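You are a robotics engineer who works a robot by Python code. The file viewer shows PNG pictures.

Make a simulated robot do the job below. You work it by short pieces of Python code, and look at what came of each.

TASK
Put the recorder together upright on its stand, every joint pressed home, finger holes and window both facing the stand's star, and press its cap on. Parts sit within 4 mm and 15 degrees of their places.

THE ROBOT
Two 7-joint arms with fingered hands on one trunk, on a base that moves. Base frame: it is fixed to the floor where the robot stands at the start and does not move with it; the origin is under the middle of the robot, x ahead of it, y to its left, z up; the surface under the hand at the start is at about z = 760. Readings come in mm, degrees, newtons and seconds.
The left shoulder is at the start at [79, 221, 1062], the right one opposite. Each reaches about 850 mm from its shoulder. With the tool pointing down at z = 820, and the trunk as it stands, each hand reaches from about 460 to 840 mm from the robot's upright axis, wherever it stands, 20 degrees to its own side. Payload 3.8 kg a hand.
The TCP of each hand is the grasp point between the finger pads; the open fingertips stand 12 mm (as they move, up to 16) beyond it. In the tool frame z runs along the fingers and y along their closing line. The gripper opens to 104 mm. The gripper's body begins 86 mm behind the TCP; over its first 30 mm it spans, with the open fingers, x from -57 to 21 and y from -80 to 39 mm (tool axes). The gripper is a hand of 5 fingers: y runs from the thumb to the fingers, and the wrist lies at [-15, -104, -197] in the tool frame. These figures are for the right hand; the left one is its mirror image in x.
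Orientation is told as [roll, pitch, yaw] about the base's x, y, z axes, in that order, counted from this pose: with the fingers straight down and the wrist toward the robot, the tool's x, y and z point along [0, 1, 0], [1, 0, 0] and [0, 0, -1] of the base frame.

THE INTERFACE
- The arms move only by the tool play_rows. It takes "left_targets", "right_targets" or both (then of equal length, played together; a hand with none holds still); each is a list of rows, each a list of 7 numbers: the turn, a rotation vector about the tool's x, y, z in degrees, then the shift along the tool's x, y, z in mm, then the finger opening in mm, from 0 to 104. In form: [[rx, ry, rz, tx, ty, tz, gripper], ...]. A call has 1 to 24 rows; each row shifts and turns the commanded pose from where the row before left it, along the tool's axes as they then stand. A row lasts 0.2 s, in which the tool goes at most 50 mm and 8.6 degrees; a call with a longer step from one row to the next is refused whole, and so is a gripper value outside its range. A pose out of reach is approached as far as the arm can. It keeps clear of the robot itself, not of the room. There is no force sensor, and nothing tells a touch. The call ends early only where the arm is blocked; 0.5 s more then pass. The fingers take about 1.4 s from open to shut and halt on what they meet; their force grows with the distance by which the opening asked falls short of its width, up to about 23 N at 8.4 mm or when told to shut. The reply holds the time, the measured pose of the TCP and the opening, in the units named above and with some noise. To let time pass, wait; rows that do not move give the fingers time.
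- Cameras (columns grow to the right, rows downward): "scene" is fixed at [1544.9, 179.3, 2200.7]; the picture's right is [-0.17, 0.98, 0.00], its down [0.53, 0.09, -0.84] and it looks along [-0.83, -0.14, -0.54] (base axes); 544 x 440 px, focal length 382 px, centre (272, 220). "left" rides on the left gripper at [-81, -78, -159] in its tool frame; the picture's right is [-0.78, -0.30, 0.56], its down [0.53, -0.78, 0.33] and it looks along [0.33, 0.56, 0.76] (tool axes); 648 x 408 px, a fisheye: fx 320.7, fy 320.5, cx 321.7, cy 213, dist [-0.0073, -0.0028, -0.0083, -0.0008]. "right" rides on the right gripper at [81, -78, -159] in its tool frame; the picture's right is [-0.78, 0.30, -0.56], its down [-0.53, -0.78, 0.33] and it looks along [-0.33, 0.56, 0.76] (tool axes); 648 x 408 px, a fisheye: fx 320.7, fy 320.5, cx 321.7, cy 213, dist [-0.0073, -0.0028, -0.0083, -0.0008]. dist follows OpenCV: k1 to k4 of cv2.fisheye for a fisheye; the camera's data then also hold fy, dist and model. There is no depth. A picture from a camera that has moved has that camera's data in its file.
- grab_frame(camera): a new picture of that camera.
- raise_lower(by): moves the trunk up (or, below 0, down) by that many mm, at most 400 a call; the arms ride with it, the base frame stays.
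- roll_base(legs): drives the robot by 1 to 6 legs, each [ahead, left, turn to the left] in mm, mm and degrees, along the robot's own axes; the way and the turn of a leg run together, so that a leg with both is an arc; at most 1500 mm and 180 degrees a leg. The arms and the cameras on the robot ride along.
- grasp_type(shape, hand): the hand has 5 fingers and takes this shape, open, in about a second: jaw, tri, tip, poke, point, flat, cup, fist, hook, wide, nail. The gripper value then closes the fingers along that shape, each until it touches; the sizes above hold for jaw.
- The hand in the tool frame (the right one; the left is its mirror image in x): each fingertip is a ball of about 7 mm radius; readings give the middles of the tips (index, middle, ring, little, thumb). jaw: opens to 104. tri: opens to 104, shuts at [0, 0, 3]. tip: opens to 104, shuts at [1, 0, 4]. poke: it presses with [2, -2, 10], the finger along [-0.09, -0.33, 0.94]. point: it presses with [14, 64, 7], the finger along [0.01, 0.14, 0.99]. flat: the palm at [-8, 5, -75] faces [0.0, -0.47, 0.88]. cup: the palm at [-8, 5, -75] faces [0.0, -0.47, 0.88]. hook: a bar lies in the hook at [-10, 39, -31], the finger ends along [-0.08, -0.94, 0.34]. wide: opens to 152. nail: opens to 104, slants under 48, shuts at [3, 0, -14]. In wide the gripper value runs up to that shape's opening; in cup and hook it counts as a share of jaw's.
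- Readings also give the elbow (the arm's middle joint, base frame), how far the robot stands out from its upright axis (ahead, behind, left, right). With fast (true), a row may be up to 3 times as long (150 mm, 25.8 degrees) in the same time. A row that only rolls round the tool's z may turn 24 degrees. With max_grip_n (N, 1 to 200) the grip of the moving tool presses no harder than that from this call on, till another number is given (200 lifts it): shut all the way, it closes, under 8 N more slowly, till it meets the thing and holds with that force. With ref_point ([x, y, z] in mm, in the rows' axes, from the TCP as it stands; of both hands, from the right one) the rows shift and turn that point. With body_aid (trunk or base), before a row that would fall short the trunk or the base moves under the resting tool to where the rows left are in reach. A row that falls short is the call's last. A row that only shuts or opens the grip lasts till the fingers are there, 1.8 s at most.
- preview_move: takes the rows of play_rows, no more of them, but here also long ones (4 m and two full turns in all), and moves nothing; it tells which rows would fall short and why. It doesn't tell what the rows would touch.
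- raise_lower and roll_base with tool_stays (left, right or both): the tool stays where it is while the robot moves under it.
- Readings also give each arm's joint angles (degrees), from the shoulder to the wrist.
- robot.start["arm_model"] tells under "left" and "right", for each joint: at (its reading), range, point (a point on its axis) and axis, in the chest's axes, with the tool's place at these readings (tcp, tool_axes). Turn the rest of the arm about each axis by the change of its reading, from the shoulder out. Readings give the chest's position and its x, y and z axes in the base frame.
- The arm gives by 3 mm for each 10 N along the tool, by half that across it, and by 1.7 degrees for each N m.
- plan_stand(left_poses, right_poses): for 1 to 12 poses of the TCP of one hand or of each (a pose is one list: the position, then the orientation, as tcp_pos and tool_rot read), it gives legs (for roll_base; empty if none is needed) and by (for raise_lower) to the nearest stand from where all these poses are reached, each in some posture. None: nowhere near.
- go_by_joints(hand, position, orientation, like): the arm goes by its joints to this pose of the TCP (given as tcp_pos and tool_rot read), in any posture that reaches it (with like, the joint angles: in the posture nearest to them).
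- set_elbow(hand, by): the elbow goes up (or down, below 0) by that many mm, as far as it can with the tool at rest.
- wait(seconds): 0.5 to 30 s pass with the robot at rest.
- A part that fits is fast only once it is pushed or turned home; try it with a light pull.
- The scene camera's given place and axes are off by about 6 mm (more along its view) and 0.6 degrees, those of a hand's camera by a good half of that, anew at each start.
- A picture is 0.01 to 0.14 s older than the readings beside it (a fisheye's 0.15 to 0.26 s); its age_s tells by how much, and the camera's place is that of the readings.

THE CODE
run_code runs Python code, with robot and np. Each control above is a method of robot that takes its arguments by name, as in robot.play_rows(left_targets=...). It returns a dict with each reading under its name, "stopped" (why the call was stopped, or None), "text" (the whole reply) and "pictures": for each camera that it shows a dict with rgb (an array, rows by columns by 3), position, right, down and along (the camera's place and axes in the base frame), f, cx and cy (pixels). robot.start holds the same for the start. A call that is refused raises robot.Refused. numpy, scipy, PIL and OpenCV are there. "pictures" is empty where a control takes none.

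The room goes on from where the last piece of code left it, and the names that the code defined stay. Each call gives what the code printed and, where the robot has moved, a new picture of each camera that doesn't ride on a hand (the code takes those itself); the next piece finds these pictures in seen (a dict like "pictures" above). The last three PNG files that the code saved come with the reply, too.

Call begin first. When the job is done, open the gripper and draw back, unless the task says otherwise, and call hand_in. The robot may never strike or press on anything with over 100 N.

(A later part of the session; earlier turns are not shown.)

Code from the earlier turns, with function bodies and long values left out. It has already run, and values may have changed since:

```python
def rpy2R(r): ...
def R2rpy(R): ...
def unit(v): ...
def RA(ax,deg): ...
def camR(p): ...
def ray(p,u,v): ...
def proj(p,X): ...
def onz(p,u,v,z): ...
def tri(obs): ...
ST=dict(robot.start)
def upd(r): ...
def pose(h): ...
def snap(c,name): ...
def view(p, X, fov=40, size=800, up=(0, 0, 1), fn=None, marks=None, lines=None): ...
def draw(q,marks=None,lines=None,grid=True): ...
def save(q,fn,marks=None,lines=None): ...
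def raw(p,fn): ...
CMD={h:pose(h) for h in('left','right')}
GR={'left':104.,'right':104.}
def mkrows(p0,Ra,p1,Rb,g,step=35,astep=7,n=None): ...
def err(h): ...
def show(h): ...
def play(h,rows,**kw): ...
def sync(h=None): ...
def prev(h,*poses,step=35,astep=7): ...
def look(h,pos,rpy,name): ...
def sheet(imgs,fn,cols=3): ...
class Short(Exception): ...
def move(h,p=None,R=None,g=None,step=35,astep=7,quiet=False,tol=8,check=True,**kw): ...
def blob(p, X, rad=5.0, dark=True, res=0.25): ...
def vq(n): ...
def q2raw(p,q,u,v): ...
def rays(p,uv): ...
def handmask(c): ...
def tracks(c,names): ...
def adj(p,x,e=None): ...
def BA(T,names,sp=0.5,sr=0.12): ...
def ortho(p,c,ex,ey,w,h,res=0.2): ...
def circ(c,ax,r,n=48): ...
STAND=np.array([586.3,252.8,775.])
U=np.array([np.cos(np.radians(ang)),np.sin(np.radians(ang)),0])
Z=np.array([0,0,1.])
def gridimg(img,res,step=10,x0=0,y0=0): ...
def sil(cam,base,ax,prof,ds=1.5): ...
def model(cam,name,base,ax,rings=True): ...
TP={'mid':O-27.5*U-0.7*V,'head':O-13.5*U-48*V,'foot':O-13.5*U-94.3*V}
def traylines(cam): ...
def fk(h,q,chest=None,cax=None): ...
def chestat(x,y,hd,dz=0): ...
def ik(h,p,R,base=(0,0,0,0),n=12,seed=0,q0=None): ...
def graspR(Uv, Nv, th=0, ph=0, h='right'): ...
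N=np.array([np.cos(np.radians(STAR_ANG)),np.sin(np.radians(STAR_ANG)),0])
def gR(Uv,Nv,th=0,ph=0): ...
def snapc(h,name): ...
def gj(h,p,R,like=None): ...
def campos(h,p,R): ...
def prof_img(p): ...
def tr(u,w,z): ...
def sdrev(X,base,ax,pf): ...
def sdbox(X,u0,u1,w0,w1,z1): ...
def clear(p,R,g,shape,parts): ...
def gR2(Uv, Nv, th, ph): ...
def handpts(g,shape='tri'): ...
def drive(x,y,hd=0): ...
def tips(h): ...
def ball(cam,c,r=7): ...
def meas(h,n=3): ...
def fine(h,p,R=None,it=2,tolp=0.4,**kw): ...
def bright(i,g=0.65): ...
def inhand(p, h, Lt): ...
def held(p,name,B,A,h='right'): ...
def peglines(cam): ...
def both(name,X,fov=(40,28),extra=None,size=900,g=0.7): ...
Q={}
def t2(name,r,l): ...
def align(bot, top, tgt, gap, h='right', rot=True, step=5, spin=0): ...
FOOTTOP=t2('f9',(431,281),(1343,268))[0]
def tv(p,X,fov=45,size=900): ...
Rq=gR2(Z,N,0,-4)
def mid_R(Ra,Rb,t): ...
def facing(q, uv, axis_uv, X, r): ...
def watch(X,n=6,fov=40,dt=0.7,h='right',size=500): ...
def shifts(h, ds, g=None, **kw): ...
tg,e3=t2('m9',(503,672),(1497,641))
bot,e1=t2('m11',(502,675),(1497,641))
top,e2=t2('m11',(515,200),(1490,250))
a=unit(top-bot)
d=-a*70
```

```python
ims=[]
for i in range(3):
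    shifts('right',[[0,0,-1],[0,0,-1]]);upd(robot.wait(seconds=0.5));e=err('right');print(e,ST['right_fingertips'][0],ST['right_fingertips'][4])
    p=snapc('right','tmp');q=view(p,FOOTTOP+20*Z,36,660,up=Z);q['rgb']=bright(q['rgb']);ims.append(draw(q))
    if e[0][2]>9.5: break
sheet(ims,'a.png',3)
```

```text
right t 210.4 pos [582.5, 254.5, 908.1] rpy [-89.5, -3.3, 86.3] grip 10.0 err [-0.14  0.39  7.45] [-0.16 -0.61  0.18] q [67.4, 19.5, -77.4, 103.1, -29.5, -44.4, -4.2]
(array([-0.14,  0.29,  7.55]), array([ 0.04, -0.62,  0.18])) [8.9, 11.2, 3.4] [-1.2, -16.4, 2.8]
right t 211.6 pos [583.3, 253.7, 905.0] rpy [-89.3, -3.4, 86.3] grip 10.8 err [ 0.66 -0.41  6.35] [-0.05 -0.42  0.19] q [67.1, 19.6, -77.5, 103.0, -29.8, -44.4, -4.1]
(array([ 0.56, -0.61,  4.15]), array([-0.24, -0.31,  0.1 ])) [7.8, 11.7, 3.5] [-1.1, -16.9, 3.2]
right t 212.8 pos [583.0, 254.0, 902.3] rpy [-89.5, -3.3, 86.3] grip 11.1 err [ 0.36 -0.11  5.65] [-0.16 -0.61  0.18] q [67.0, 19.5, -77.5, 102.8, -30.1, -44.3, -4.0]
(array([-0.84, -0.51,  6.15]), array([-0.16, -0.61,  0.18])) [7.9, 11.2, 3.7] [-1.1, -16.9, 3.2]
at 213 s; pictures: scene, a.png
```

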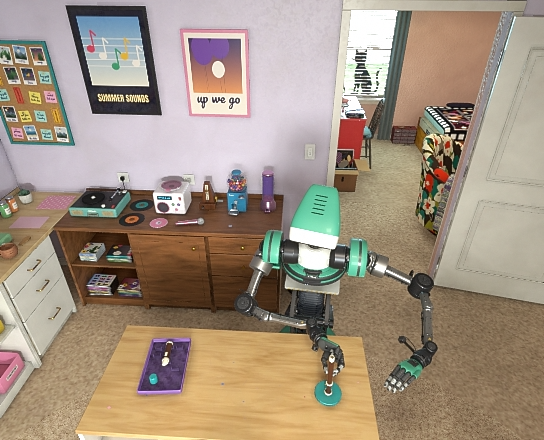

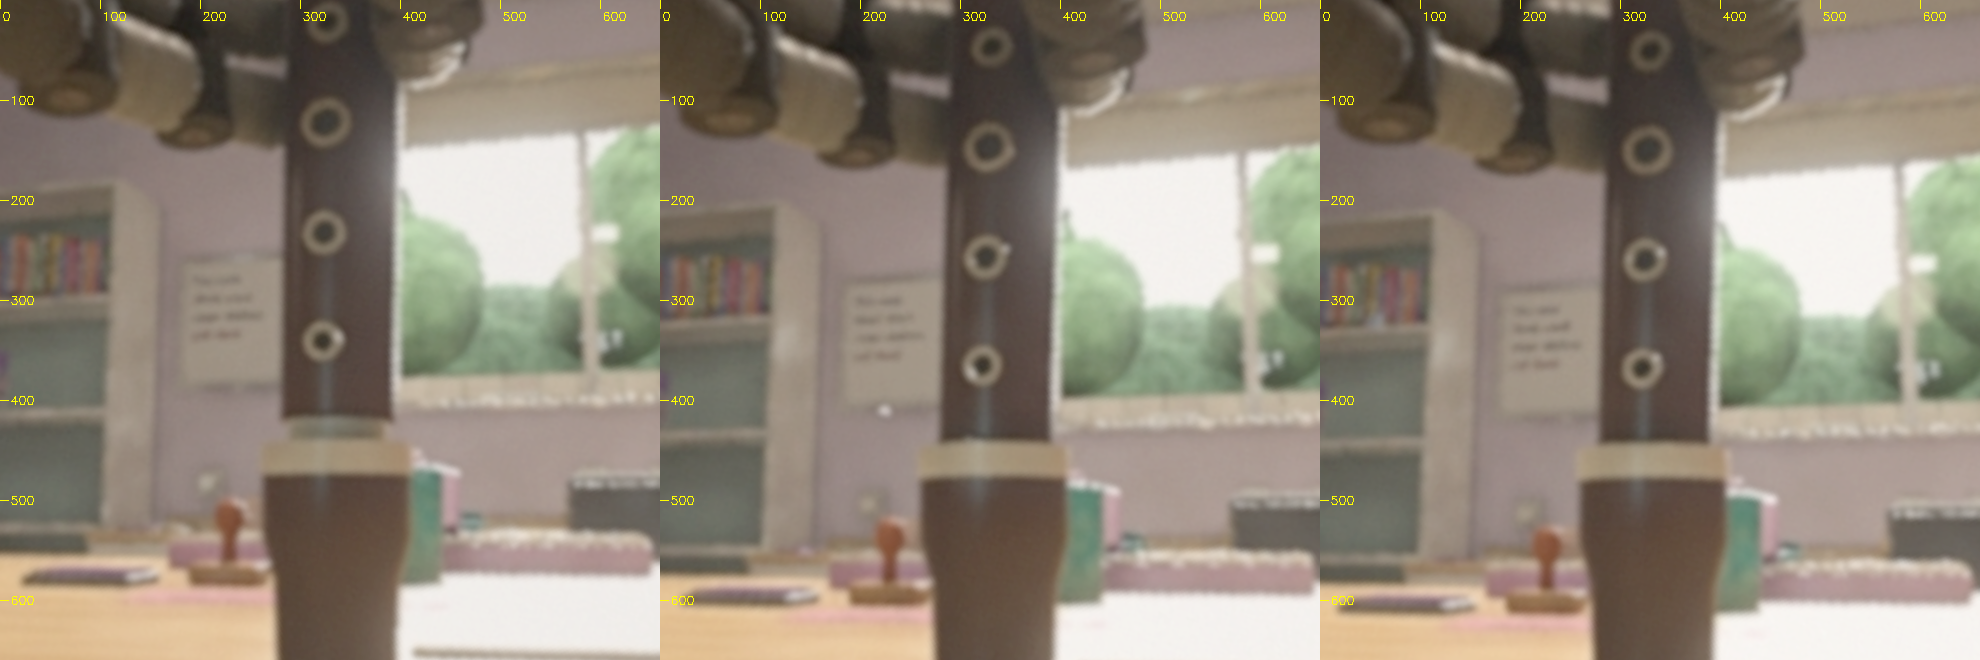

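```python
shifts('right',[[0,0.5,2],[0,0.3,2],[0,0,1]]);upd(robot.wait(seconds=0.5));show('right')
ims=[]
def vv(h,X,fov,size=660,name='tmp',lines=None):
    p=snapc(h,name);q=view(p,X,fov,size,up=Z);q['rgb']=bright(q['rgb']);Q[name]=q;return draw(q,lines=lines(p) if lines else None)
ims+=[vv('right',STAND+50*Z,45,800),vv('left',STAND+50*Z,28,800)]
shifts('right',[[0,0,1.5],[0,0,1.5],[0,0,1]]);upd(robot.wait(seconds=0.5));show('right')
ims+=[vv('right',STAND+50*Z,45,800),vv('left',STAND+50*Z,28,800)]
sheet(ims,'a.png',2)
```

```text
right t 213.9 pos [582.4, 254.7, 903.9] rpy [-89.1, -3.2, 86.3] grip 11.1 err [-0.24 -0.21  2.25] [-0.23 -0.21  0.2 ] q [67.2, 19.5, -77.5, 103.1, -29.3, -44.6, -4.5]
right t 214.4 pos [581.9, 254.2, 905.4] rpy [-89.1, -3.2, 86.3] grip 10.9 err [-0.74 -0.71  3.75] [-0.23 -0.21  0.2 ] q [67.3, 19.5, -77.4, 103.1, -29.1, -44.6, -4.6]
right t 215.2 pos [582.1, 256.0, 905.8] rpy [-88.9, -3.3, 86.2] grip 10.8 err [-0.54  1.09  0.15] [-0.12 -0.01  0.11] q [68.2, 19.7, -77.9, 103.4, -28.4, -45.0, -4.3]
right t 215.7 pos [582.1, 256.2, 905.9] rpy [-88.9, -3.3, 86.3] grip 10.8 err [-0.54  1.29  0.25] [-0.12 -0.01  0.21] q [68.2, 19.6, -77.9, 103.4, -28.4, -45.0, -4.3]
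at 216 s; pictures: scene, a.png
```

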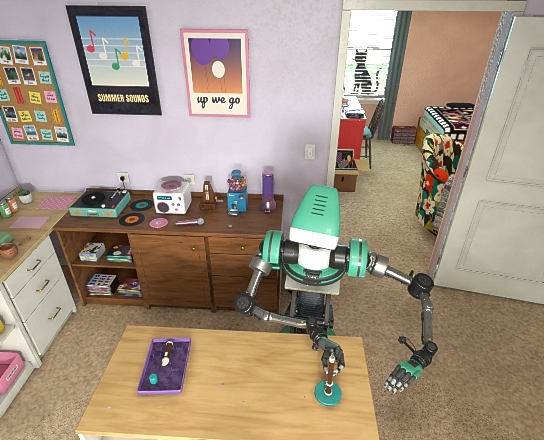

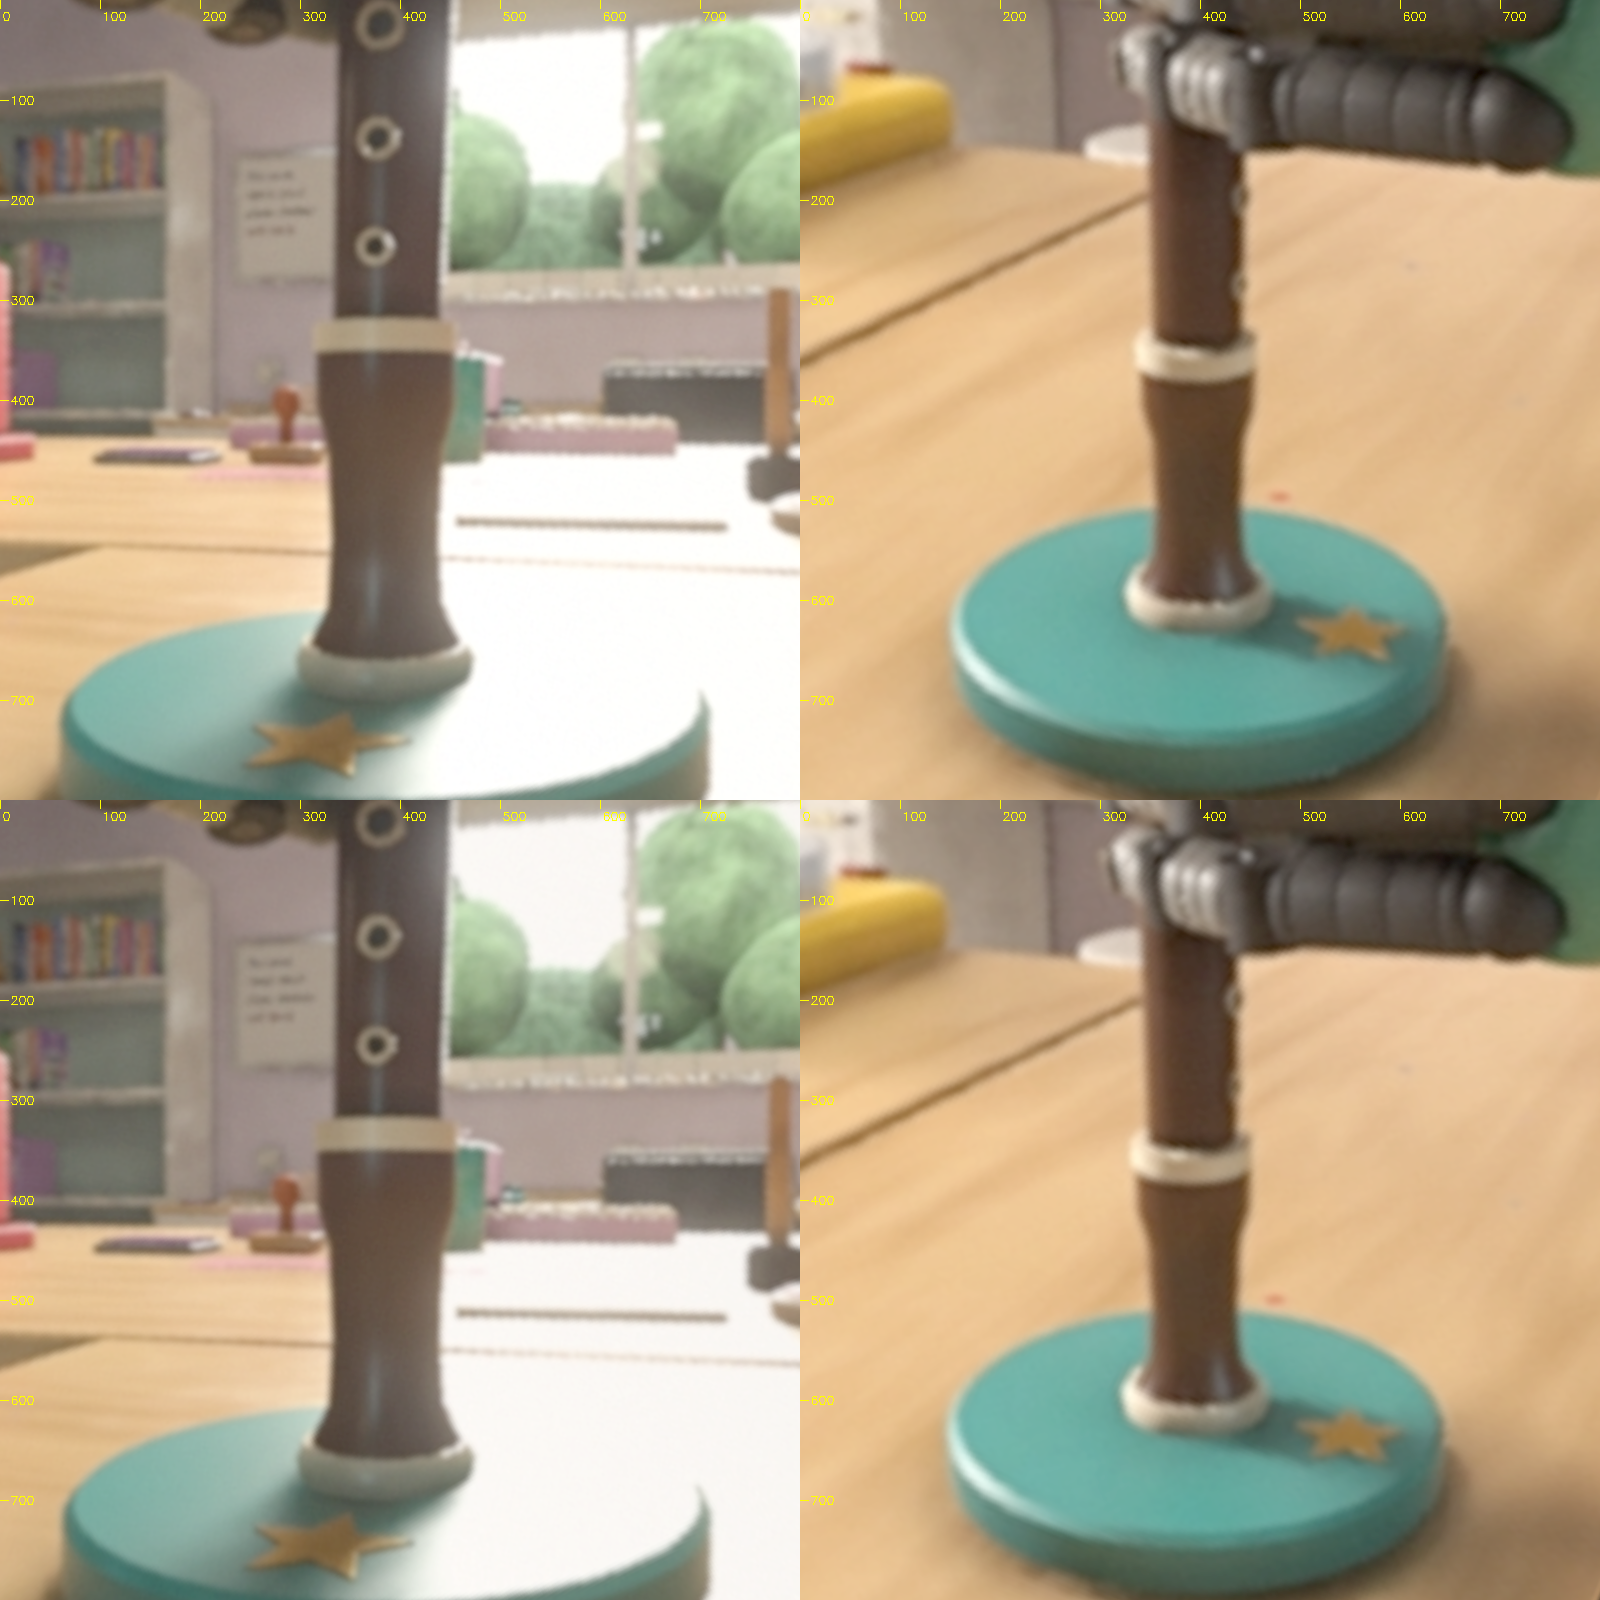

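```python
shifts('right',[[0,0,1],[0,0,1],[0,0,1.5]]);upd(robot.wait(seconds=0.5));show('right')
ims=[vv('right',STAND+40*Z,50,900),vv('left',STAND+40*Z,28,900)]
sheet(ims,'a.png',2)
```

```text
right t 216.6 pos [582.4, 254.5, 908.5] rpy [-88.9, -3.3, 86.3] grip 10.8 err [-0.24 -0.41 -0.65] [-0.12 -0.01  0.21] q [68.5, 19.5, -77.9, 103.6, -27.8, -45.3, -4.7]
right t 217.1 pos [582.4, 254.6, 908.5] rpy [-88.9, -3.1, 86.2] grip 10.8 err [-0.24 -0.31 -0.65] [-0.32  0.    0.11] q [68.5, 19.5, -77.9, 103.6, -27.8, -45.3, -4.8]
at 217 s; pictures: scene, a.png
```

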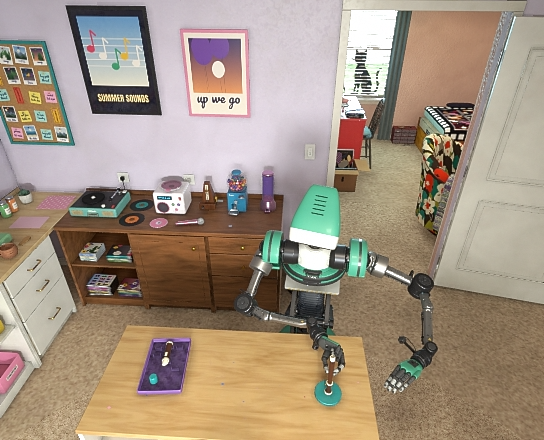

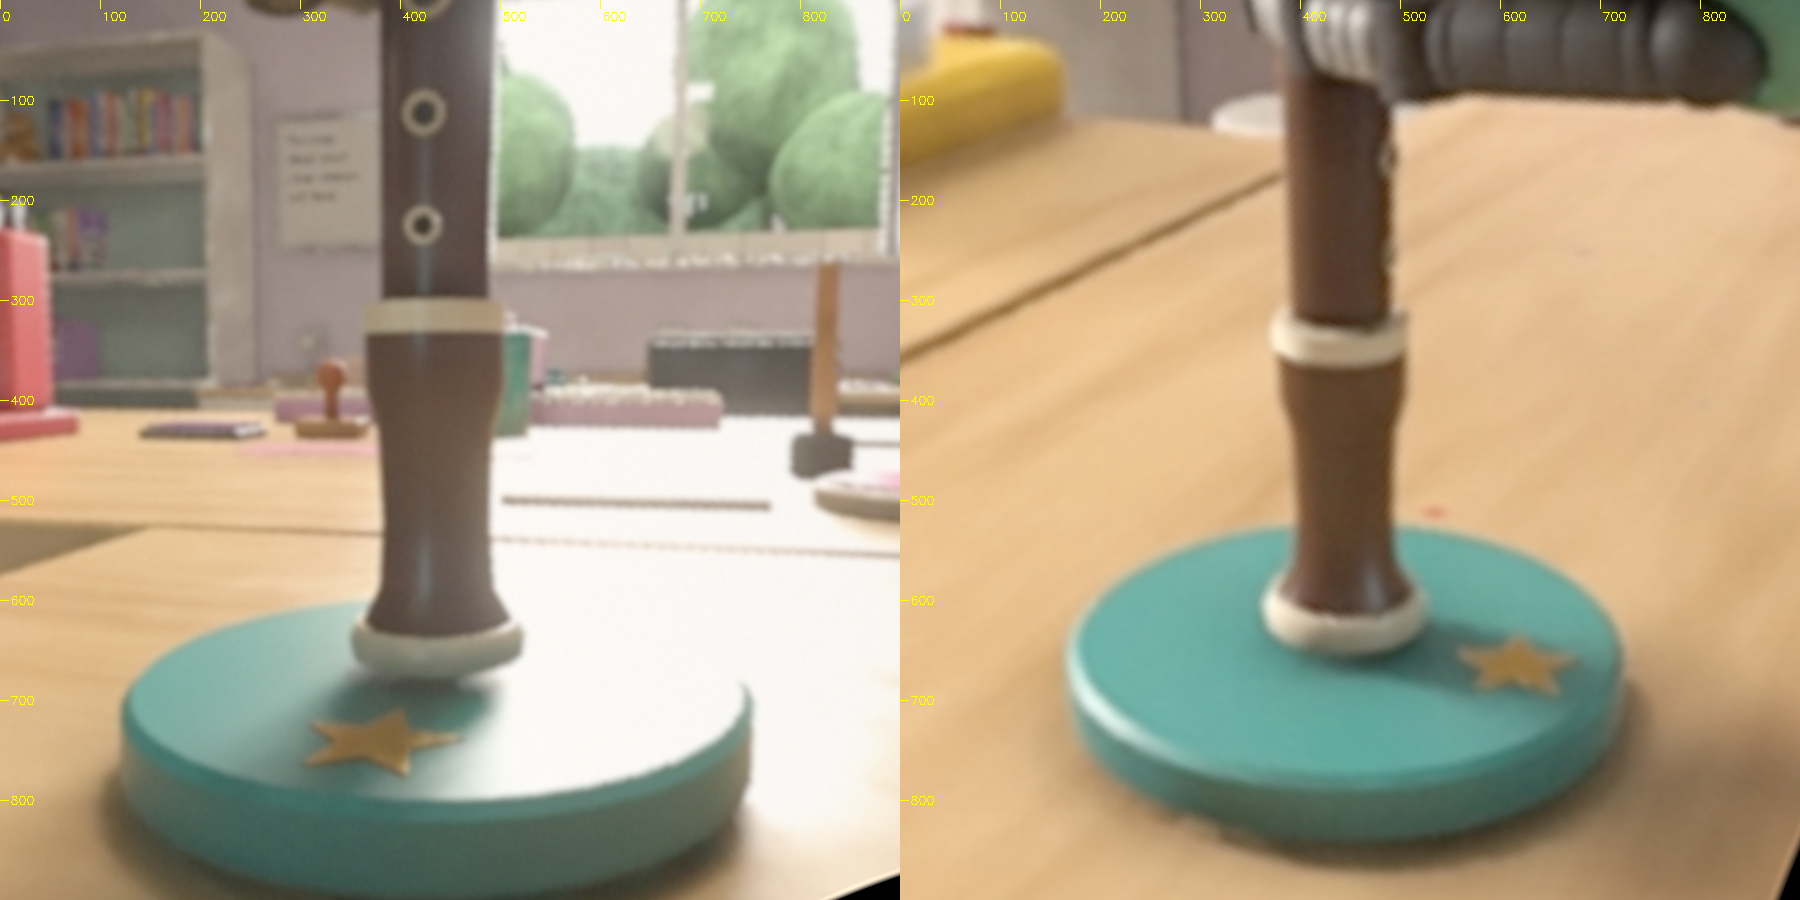

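```python
shifts('right',[[0,0,-1.5],[0,0,-1.5],[0,0,-1.5]]);upd(robot.wait(seconds=0.5));show('right')
move('right',g=42);upd(robot.wait(seconds=0.5))
zt=CMD['right'][1][:,2];hz=unit([zt[0],zt[1],0])
move('right',CMD['right'][0]-40*hz,step=6)
move('right',CMD['right'][0]-30*hz+30*Z,step=15)
upd(robot.wait(seconds=1))
both('m13',STAND+115*Z,(62,48),lambda p:model(p['position'],'mid',FOOTTOP-15.3*Z,Z),size=1000)
```

```text
right t 218.0 pos [581.6, 254.9, 905.1] rpy [-89.0, -3.3, 86.3] grip 10.8 err [-1.04 -0.01  0.45] [-0.13 -0.11  0.21] q [68.0, 19.5, -77.9, 103.2, -28.7, -44.9, -4.3]
right t 218.5 pos [581.5, 254.9, 905.0] rpy [-89.0, -3.3, 86.3] grip 10.8 err [-1.14 -0.01  0.35] [-0.13 -0.11  0.21] q [68.0, 19.5, -77.9, 103.2, -28.7, -44.9, -4.3]
right t 220.2 pos [583.3, 255.9, 904.8] rpy [-88.9, -3.4, 86.3] grip 42.3 err [0.66 0.99 0.15] [-0.02 -0.02  0.21] q [67.9, 19.5, -77.8, 103.1, -28.8, -44.8, -4.1]
right t 222.5 pos [542.3, 257.4, 904.3] rpy [-88.9, -3.4, 86.3] grip 42.3 err [-0.43 -0.2  -0.35] [-0.02 -0.02  0.21] q [65.9, 20.6, -79.7, 110.1, -30.2, -50.6, -5.4]
right t 223.5 pos [512.5, 260.6, 935.0] rpy [-88.8, -3.3, 86.3] grip 42.5 err [-0.3   0.99  0.35] [-0.11  0.09  0.22] q [66.8, 20.3, -79.2, 117.0, -26.2, -56.8, -10.2]
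at 225 s; pictures: scene, a.png
```

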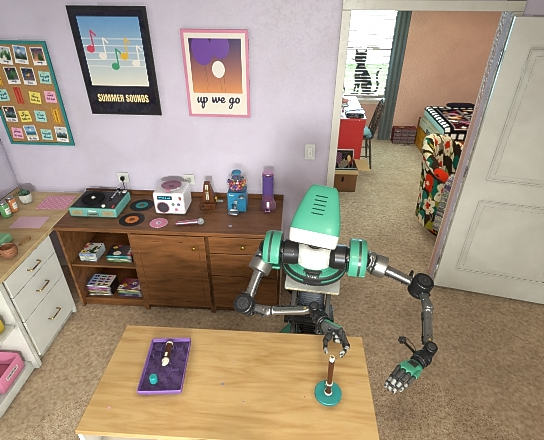

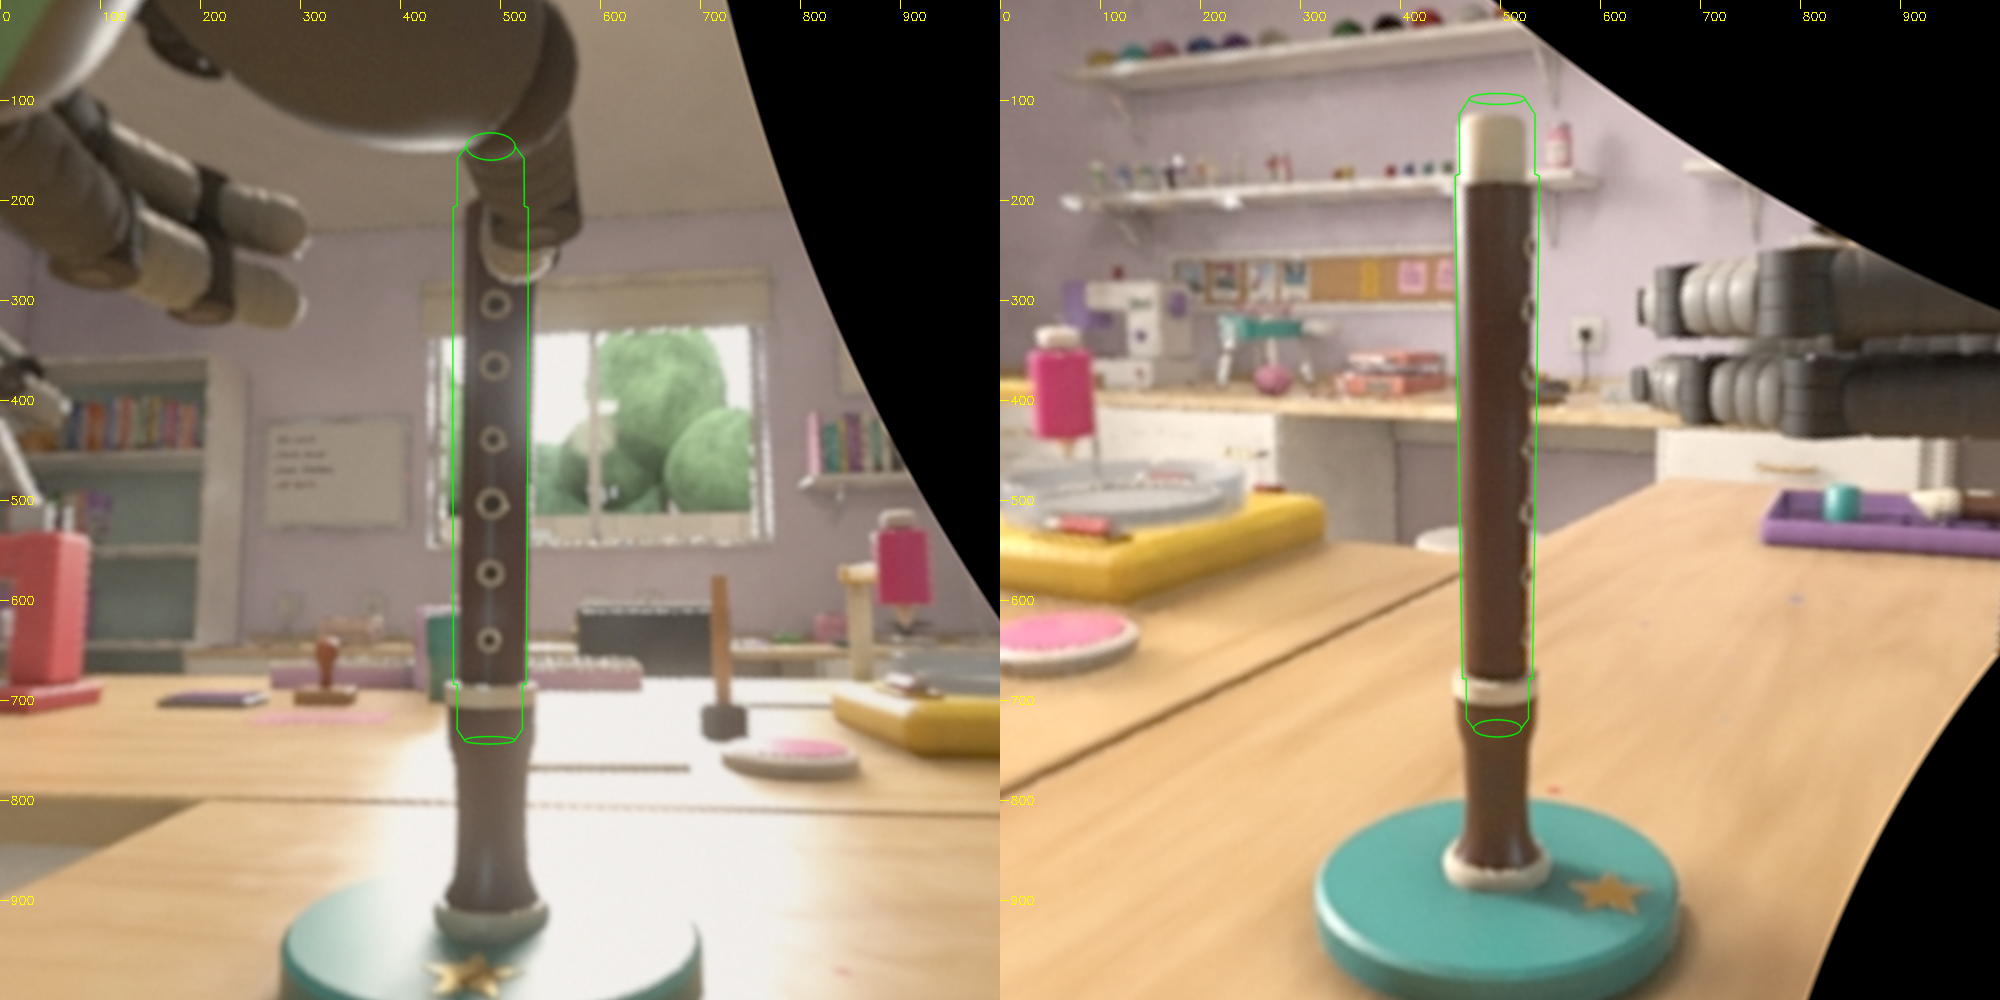

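```python
MIDTOP=np.array([586.3,254.5,995.]);print(t2('m13',(500,205),(1497,183)))
move('right',[500,150,980],Rq,step=20)
move('left',[520,520,1000],rpy2R([0,-30,-30]))
move('left',[390,560,1050],rpy2R([0,-10,-10]))
print(tips('left'),ST['stands out'])
drive(22,-290)
```

```text
(array([586.51, 252.9 , 979.24]), [array([-0.2,  4.6]), array([ 2.1, -4.4])])
right t 226.3 pos [500.5, 151.3, 978.9] rpy [-89.8, 0.0, 91.3] grip 42.5 err [ 0.5  1.3 -1.1] [-0.   0.2  0.2] q [71.4, 47.5, -73.7, 136.0, -11.9, -45.9, -12.9]
left t 227.8 pos [519.2, 519.2, 1000.5] rpy [0.0, -29.9, -29.9] grip 103.6 err [-0.8 -0.8  0.5] [0.05 0.09 0.1 ] q [47.4, 108.1, -34.8, 108.6, -28.8, 28.0, 127.6]
left t 229.3 pos [389.6, 558.1, 1049.1] rpy [0.2, -10.1, -10.1] grip 103.6 err [-0.4 -1.9 -0.9] [ 0.18 -0.13 -0.07] q [52.0, 144.9, -36.5, 122.6, -28.3, 36.4, 153.2]
[[ 444.97  541.85 1056.65]
 [ 449.51  557.8  1055.28]
 [ 453.12  575.83 1059.89]
 [ 448.59  591.71 1078.36]
 [ 333.27  568.14 1037.28]] [540.0, 327.0, 509.0, 474.0]
base [27.1, -285.2, -0.1]  None
at 232 s; pictures: scene
```

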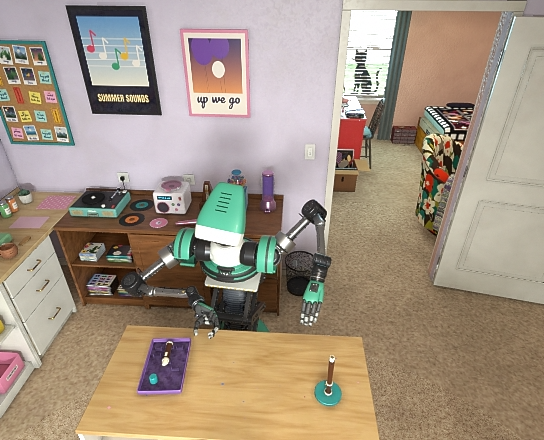

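```python
Rh=gR2(U,Z,0,0);ph_=TP['head']+50*U-Rh[:,2]*3.5
print({k:float(v) for k,v in clear(ph_,Rh,38,'tri',['head']).items()})
move('right',[560,-350,970],mid_R(Rh,Rq,0.5))
move('right',ph_+120*Z,Rh,g=38)
move('right',ph_+35*Z,Rh,step=20)
upd(robot.wait(seconds=0.5));p=snapc('right','h1');show('right');print(ST['right_fingertips'])
INTRAY=['head']
sheet([tv(p,TP['head']+55*U,50,1100)],'a.png',1)
```

```text
{'f1L': -4.3, 'head': 5.9, 'floor': 13.7, 'm0R': 14.1, 'h0L': 18.6}
right t 234.2 pos [560.3, -351.5, 970.4] rpy [-44.9, 2.0, 96.5] grip 42.5 err [ 0.3 -1.5  0.4] [0.07 0.11 0.38] q [97.4, 59.4, -71.8, 123.7, 81.0, -49.5, -44.8]
right t 236.1 pos [518.6, -461.8, 908.5] rpy [0.0, 0.0, 101.3] grip 35.9 err [-0.93 -1.   -0.5 ] [0.   0.   0.16] q [96.4, 58.7, -72.9, 97.7, 120.1, -83.1, -61.7]
right t 237.5 pos [519.5, -460.4, 822.4] rpy [-0.1, 0.1, 101.2] grip 35.9 err [-0.03  0.4  -1.6 ] [-0.08 -0.12  0.06] q [87.1, 58.6, -75.8, 97.2, 115.2, -75.0, -67.9]
right t 238.0 pos [519.2, -460.4, 822.7] rpy [-0.2, 0.0, 101.2] grip 35.9 err [-0.33  0.4  -1.3 ] [ 0.04 -0.2   0.06] q [87.1, 58.6, -75.8, 97.3, 115.2, -75.0, -67.8]
[[7.6, 24.7, 4.8], [-8.2, 25.9, 3.8], [-25.4, -7.4, -55.1], [-37.3, -7.9, -62.3], [-0.8, -27.4, 3.1]]
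at 238 s; pictures: scene, a.png
```

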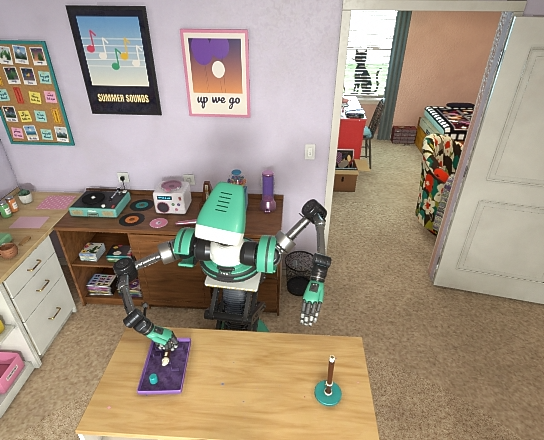

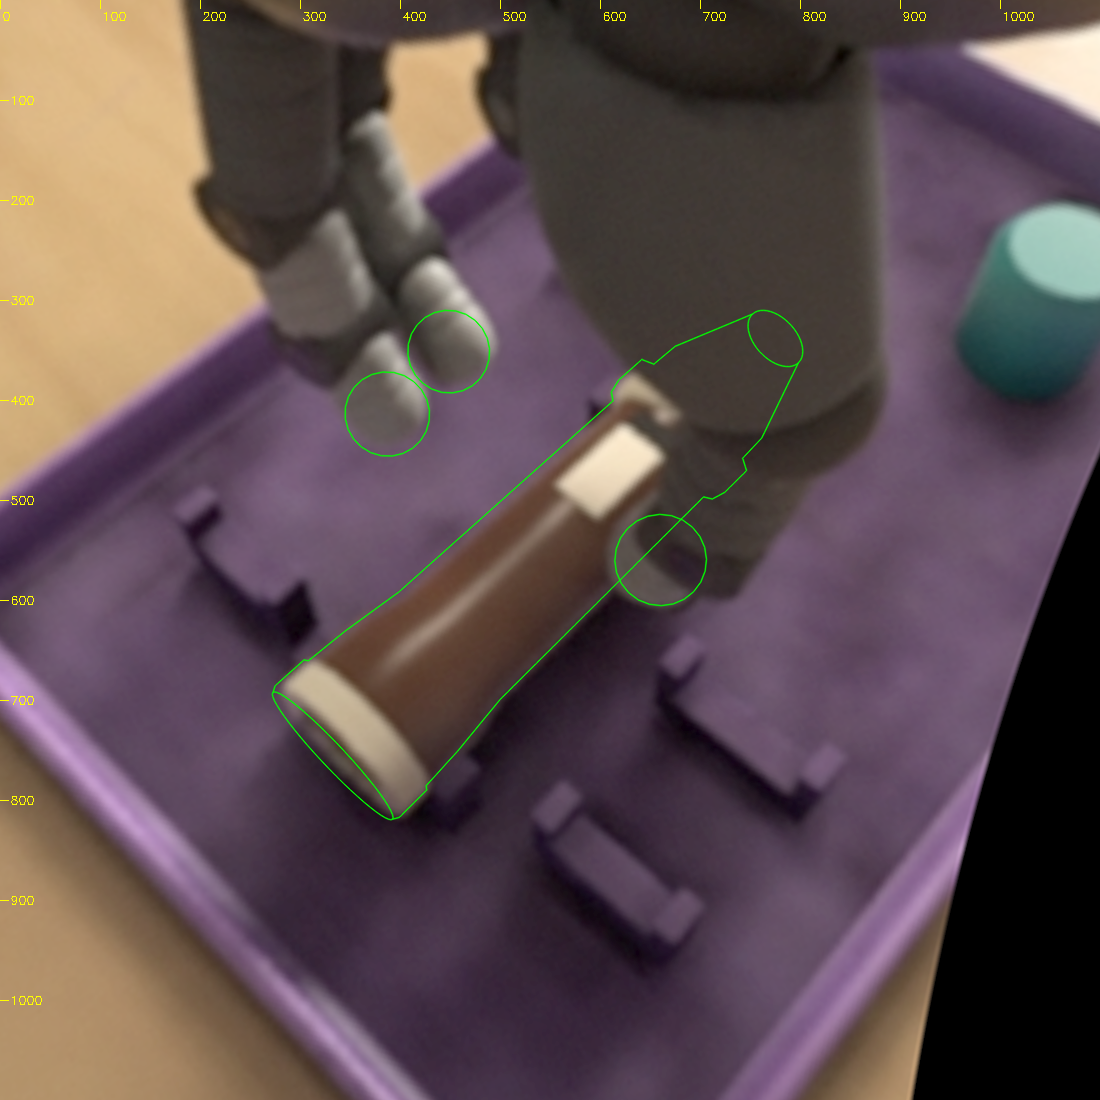

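```python
ph_=TP['head']+38*U-Rh[:,2]*3.5
print({k:float(v) for k,v in clear(ph_,Rh,37,'tri',['head']).items()})
move('right',ph_+22*Z,Rh,step=10)
move('right',ph_+0.8*Z,Rh,step=4)
upd(robot.wait(seconds=0.5));p=snapc('right','h2');i1=tv(p,TP['head']+50*U,50)
HB=pose('right')[1].T@(TP['head']-pose('right')[0]);HA=pose('right')[1].T@U
move('right',g=0,max_grip_n=7)
upd(robot.wait(seconds=0.5))
move('right',g=0,max_grip_n=15)
upd(robot.wait(seconds=1));show('right');print(ST['right_fingertips'])
p=snapc('right','h3');i2=tv(p,TP['head']+50*U,50)
sheet([i1,i2],'a.png',2)
```

```text
{'m0R': 3.0, 'head': 5.3, 'f1L': 6.3, 'h0L': 6.9, 'f0L': 7.6}
right t 238.8 pos [507.9, -462.6, 809.9] rpy [-0.2, 0.0, 101.2] grip 35.9 err [ 0.15  0.52 -1.1 ] [ 0.04 -0.2   0.06] q [87.6, 61.1, -78.5, 100.1, 115.7, -72.5, -68.5]
right t 240.2 pos [507.4, -463.5, 790.5] rpy [-0.1, 0.0, 101.2] grip 35.9 err [-0.35 -0.38  0.7 ] [ 0.02 -0.1   0.06] q [85.4, 60.5, -79.0, 99.3, 114.6, -70.8, -70.0]
right t 241.8 pos [507.4, -463.3, 790.7] rpy [-0.1, 0.0, 101.2] grip 16.9 err [-0.35 -0.18  0.9 ] [ 0.02 -0.1   0.06] q [85.4, 60.6, -79.0, 99.3, 114.6, -70.7, -69.9]
right t 243.0 pos [507.5, -463.5, 790.6] rpy [-0.1, 0.0, 101.2] grip 17.4 err [-0.25 -0.38  0.8 ] [ 0.02 -0.1   0.06] q [85.4, 60.6, -79.0, 99.3, 114.6, -70.7, -69.9]
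right t 244.0 pos [507.4, -463.4, 790.6] rpy [-0.1, 0.0, 101.2] grip 16.9 err [-0.35 -0.28  0.8 ] [ 0.02 -0.1   0.06] q [85.4, 60.6, -79.0, 99.3, 114.6, -70.8, -69.9]
[[9.1, 14.5, 5.1], [-9.0, 15.3, 4.4], [-24.2, -5.8, -64.8], [-36.8, -6.0, -69.7], [0.4, -18.9, 3.0]]
at 244 s; pictures: scene, a.png
```

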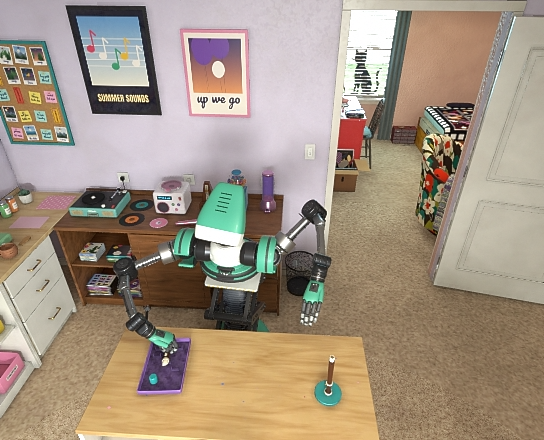

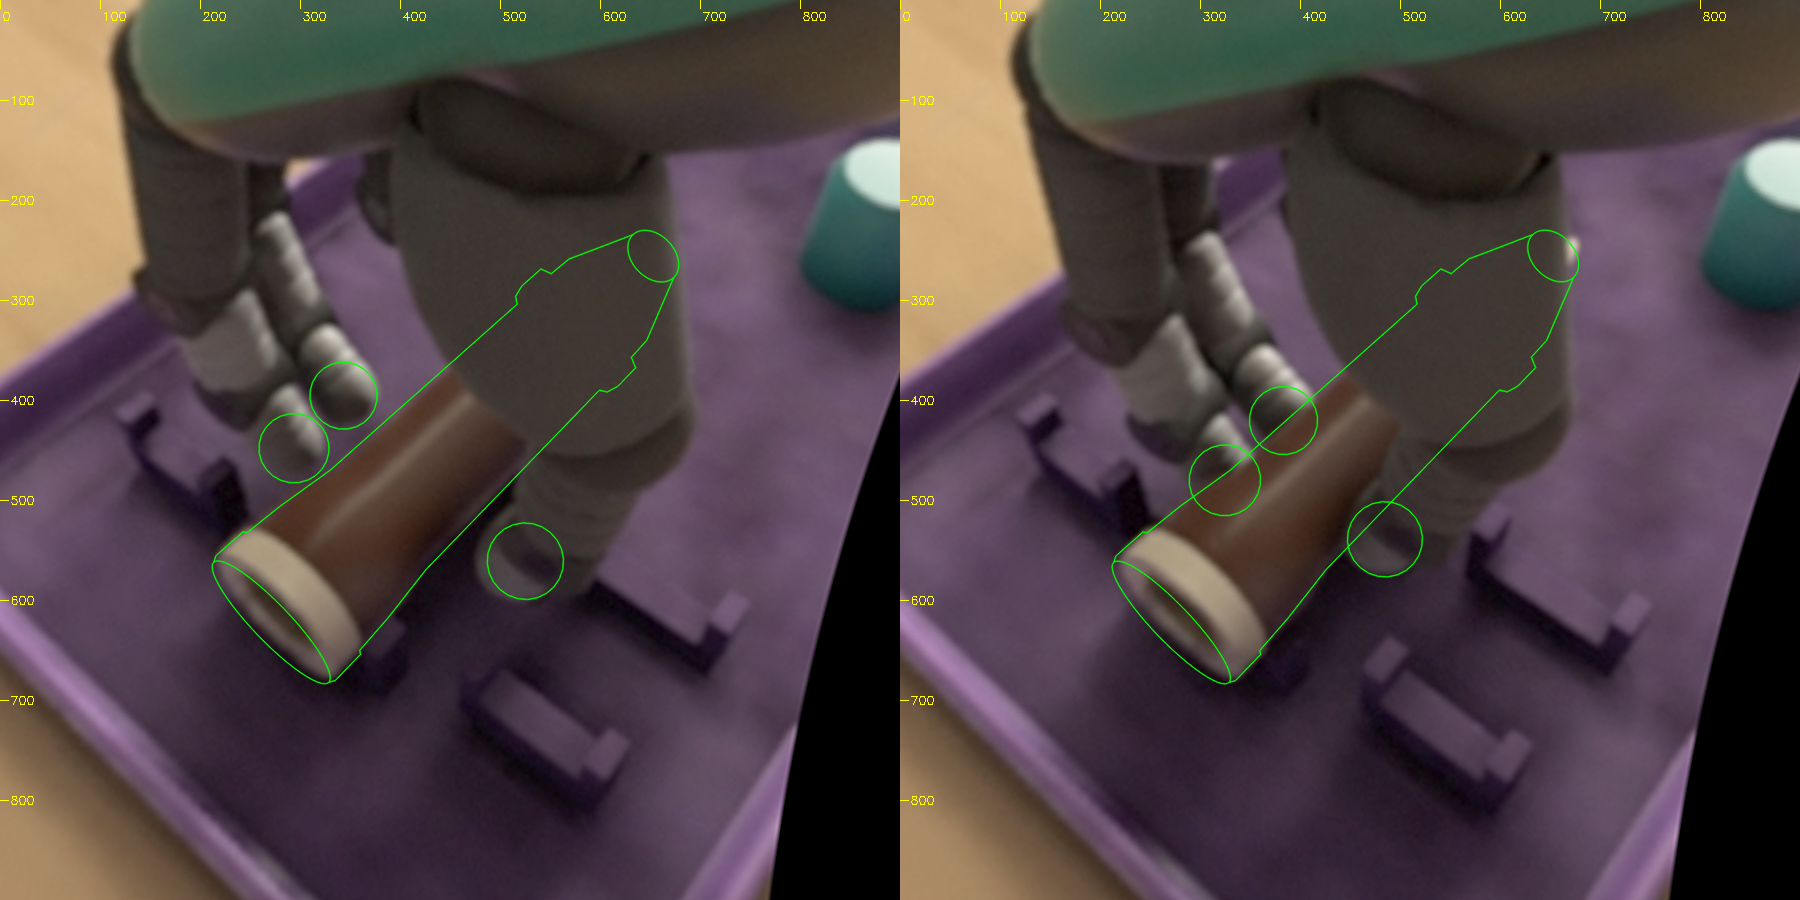

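```python
move('right',ph_+16*Z,Rh,step=3)
upd(robot.wait(seconds=0.5));print(ST['right_fingertips'])
i1=vv('right',pose('right')[0],50,900,lines=lambda p:held(p,'head',HB,HA))
move('right',ph_+110*Z,Rh,step=12)
upd(robot.wait(seconds=0.5));print(ST['right_fingertips'])
i2=vv('right',pose('right')[0],50,900,lines=lambda p:held(p,'head',HB,HA))
sheet([i1,i2],'a.png',2)
```

```text
right t 245.7 pos [507.2, -462.7, 804.1] rpy [-0.2, 0.0, 101.2] grip 17.4 err [-0.55  0.42 -0.9 ] [ 0.04 -0.2   0.06] q [86.4, 60.9, -78.0, 100.0, 115.1, -72.2, -68.7]
[[8.0, 15.5, 4.8], [-9.1, 15.5, 4.4], [-25.4, -3.6, -66.5], [-36.8, -6.0, -69.7], [0.4, -18.9, 3.0]]
right t 248.2 pos [507.1, -463.9, 899.7] rpy [-0.1, 0.0, 101.2] grip 15.9 err [-0.65 -0.78  0.7 ] [ 0.02 -0.1   0.06] q [94.3, 60.9, -72.8, 100.7, 119.5, -81.5, -61.9]
[[8.0, 15.5, 4.8], [-9.1, 15.5, 4.4], [-25.4, -3.6, -66.5], [-36.8, -6.0, -69.7], [0.4, -18.9, 3.0]]
at 249 s; pictures: scene, a.png
```

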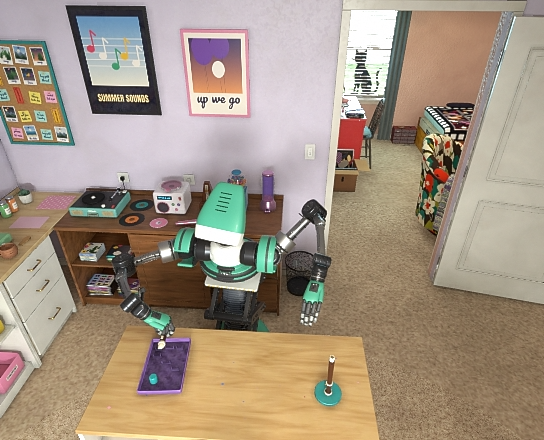

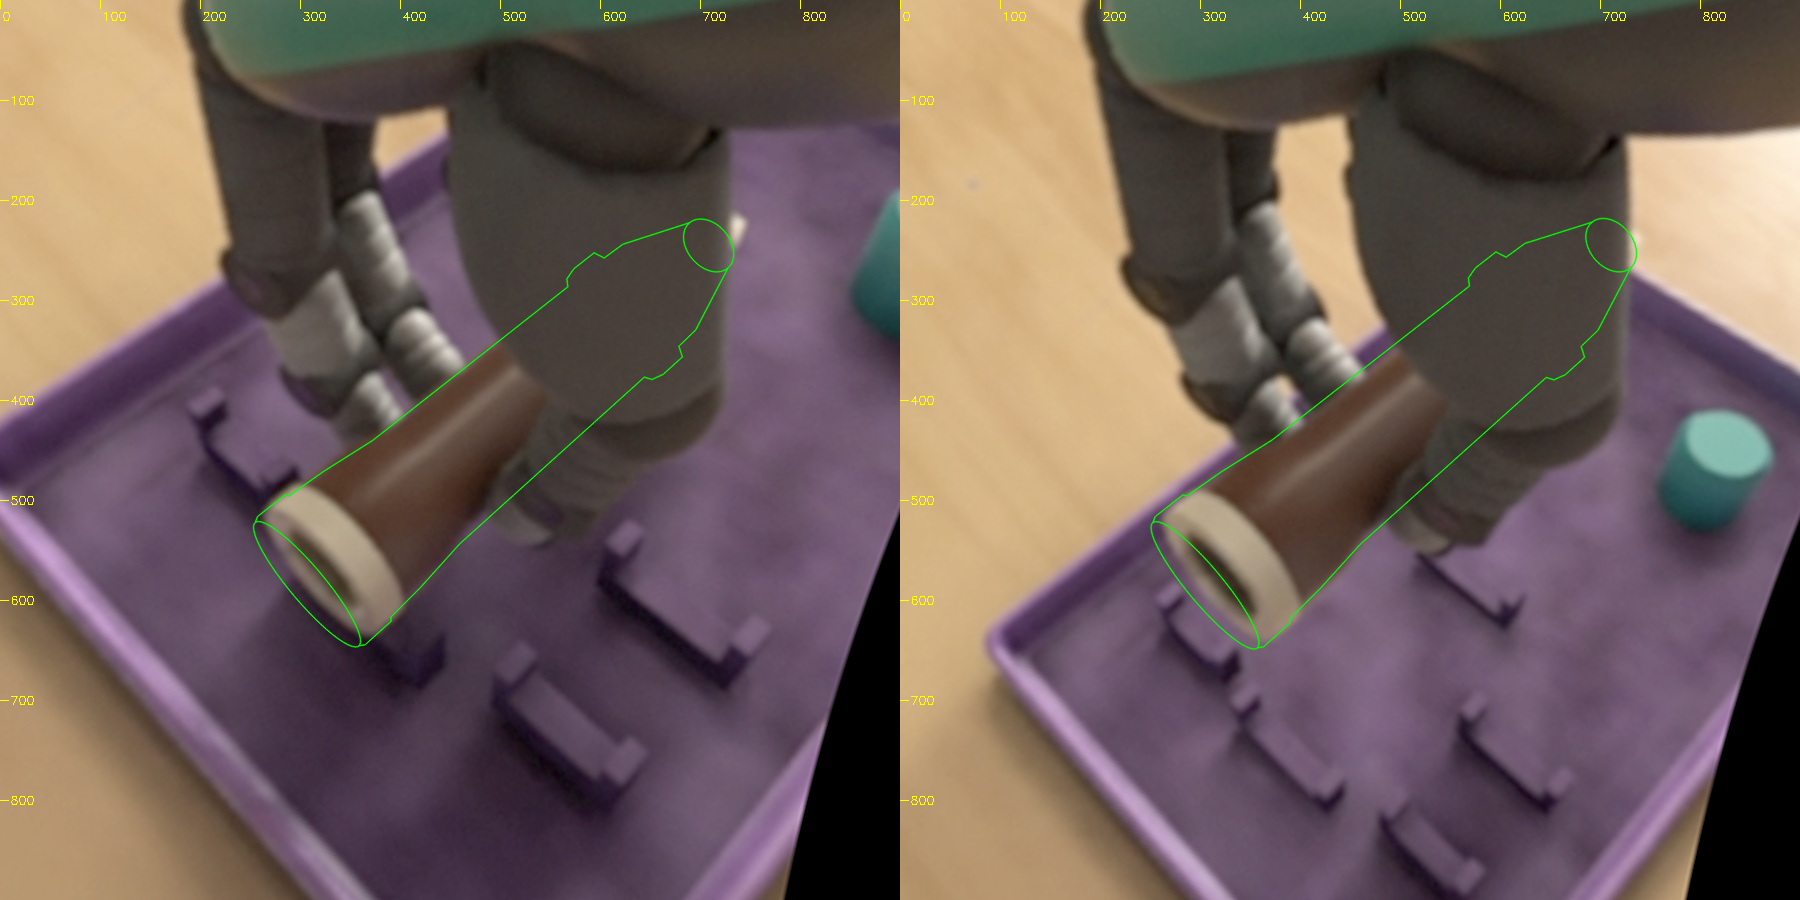

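```python
Rq2=gR2(Z,N,0,0)
move('right',[540,-370,1000],mid_R(Rh,Rq2,0.4),step=20,astep=4)
move('right',[590,-250,1080],Rq2,step=20,astep=4)
drive(-22,140)
show('right');show('left')
move('left',[520,520,1040],rpy2R([0,-30,-30]))
move('left',[600,480,1060],rpy2R([0,-50,-45]),step=25)
move('right',MIDTOP+25*Z-Rq2@HB,Rq2,step=12)
upd(robot.wait(seconds=1));print(ST['right_elbow'],ST['right_fingertips'])
both('h6',MIDTOP+65*Z,(55,38),lambda p:held(p,'head',HB,HA)+model(p['position'],'mid',MIDTOP-175*Z,Z),size=1000)
```

```text
right t 251.2 pos [539.7, -370.1, 1000.4] rpy [-36.1, 0.9, 98.9] grip 16.0 err [-0.3 -0.1  0.4] [ 0.31 -0.06  0.11] q [100.9, 60.2, -67.8, 119.7, 98.2, -58.7, -50.7]
right t 254.5 pos [590.4, -250.3, 1080.5] rpy [-89.9, 0.0, 94.9] grip 16.0 err [ 0.4 -0.3  0.5] [-0.01  0.1  -0.2 ] q [90.6, 43.5, -70.7, 127.8, 13.8, -42.7, -20.6]
base [-28.8, 136.0, 0.7]  None
right t 258.2 pos [538.3, 173.3, 1079.9] rpy [-89.9, 0.0, 95.3] grip 16.0 err [0. 0. 0.] [0. 0. 0.] q [90.7, 43.5, -70.7, 127.8, 13.9, -42.6, -20.6]
left t 258.2 pos [381.8, 561.4, 1048.5] rpy [0.0, -10.0, -9.3] grip 103.6 err [0. 0. 0.] [0. 0. 0.] q [52.0, 144.9, -36.5, 122.5, -28.1, 36.6, 153.2]
left t 259.7 pos [519.8, 520.3, 1040.3] rpy [0.2, -30.2, -30.1] grip 103.6 err [-0.2  0.3  0.3] [ 0.05 -0.26  0.  ] q [42.6, 107.0, -23.9, 105.3, -33.3, 32.9, 134.7]
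left t 261.1 pos [598.0, 479.3, 1061.8] rpy [0.2, -50.0, -45.3] grip 103.6 err [-2.  -0.7  1.8] [ 0.09 -0.09 -0.15] q [54.0, 64.4, -14.1, 84.5, -50.6, 51.5, 125.5]
right t 263.3 pos [580.3, 254.9, 1056.0] rpy [-89.9, 0.0, 95.3] grip 16.0 err [-1.02  1.19 -1.59] [-0.01  0.1   0.2 ] q [88.7, 25.6, -73.5, 110.5, 6.2, -42.0, -20.9]
[324.0, -180.0, 998.7] [[8.0, 15.5, 4.8], [-9.1, 15.5, 4.4], [-25.4, -3.6, -66.5], [-36.8, -6.0, -69.7], [0.4, -18.9, 3.0]]
at 264 s; pictures: scene, a.png
```

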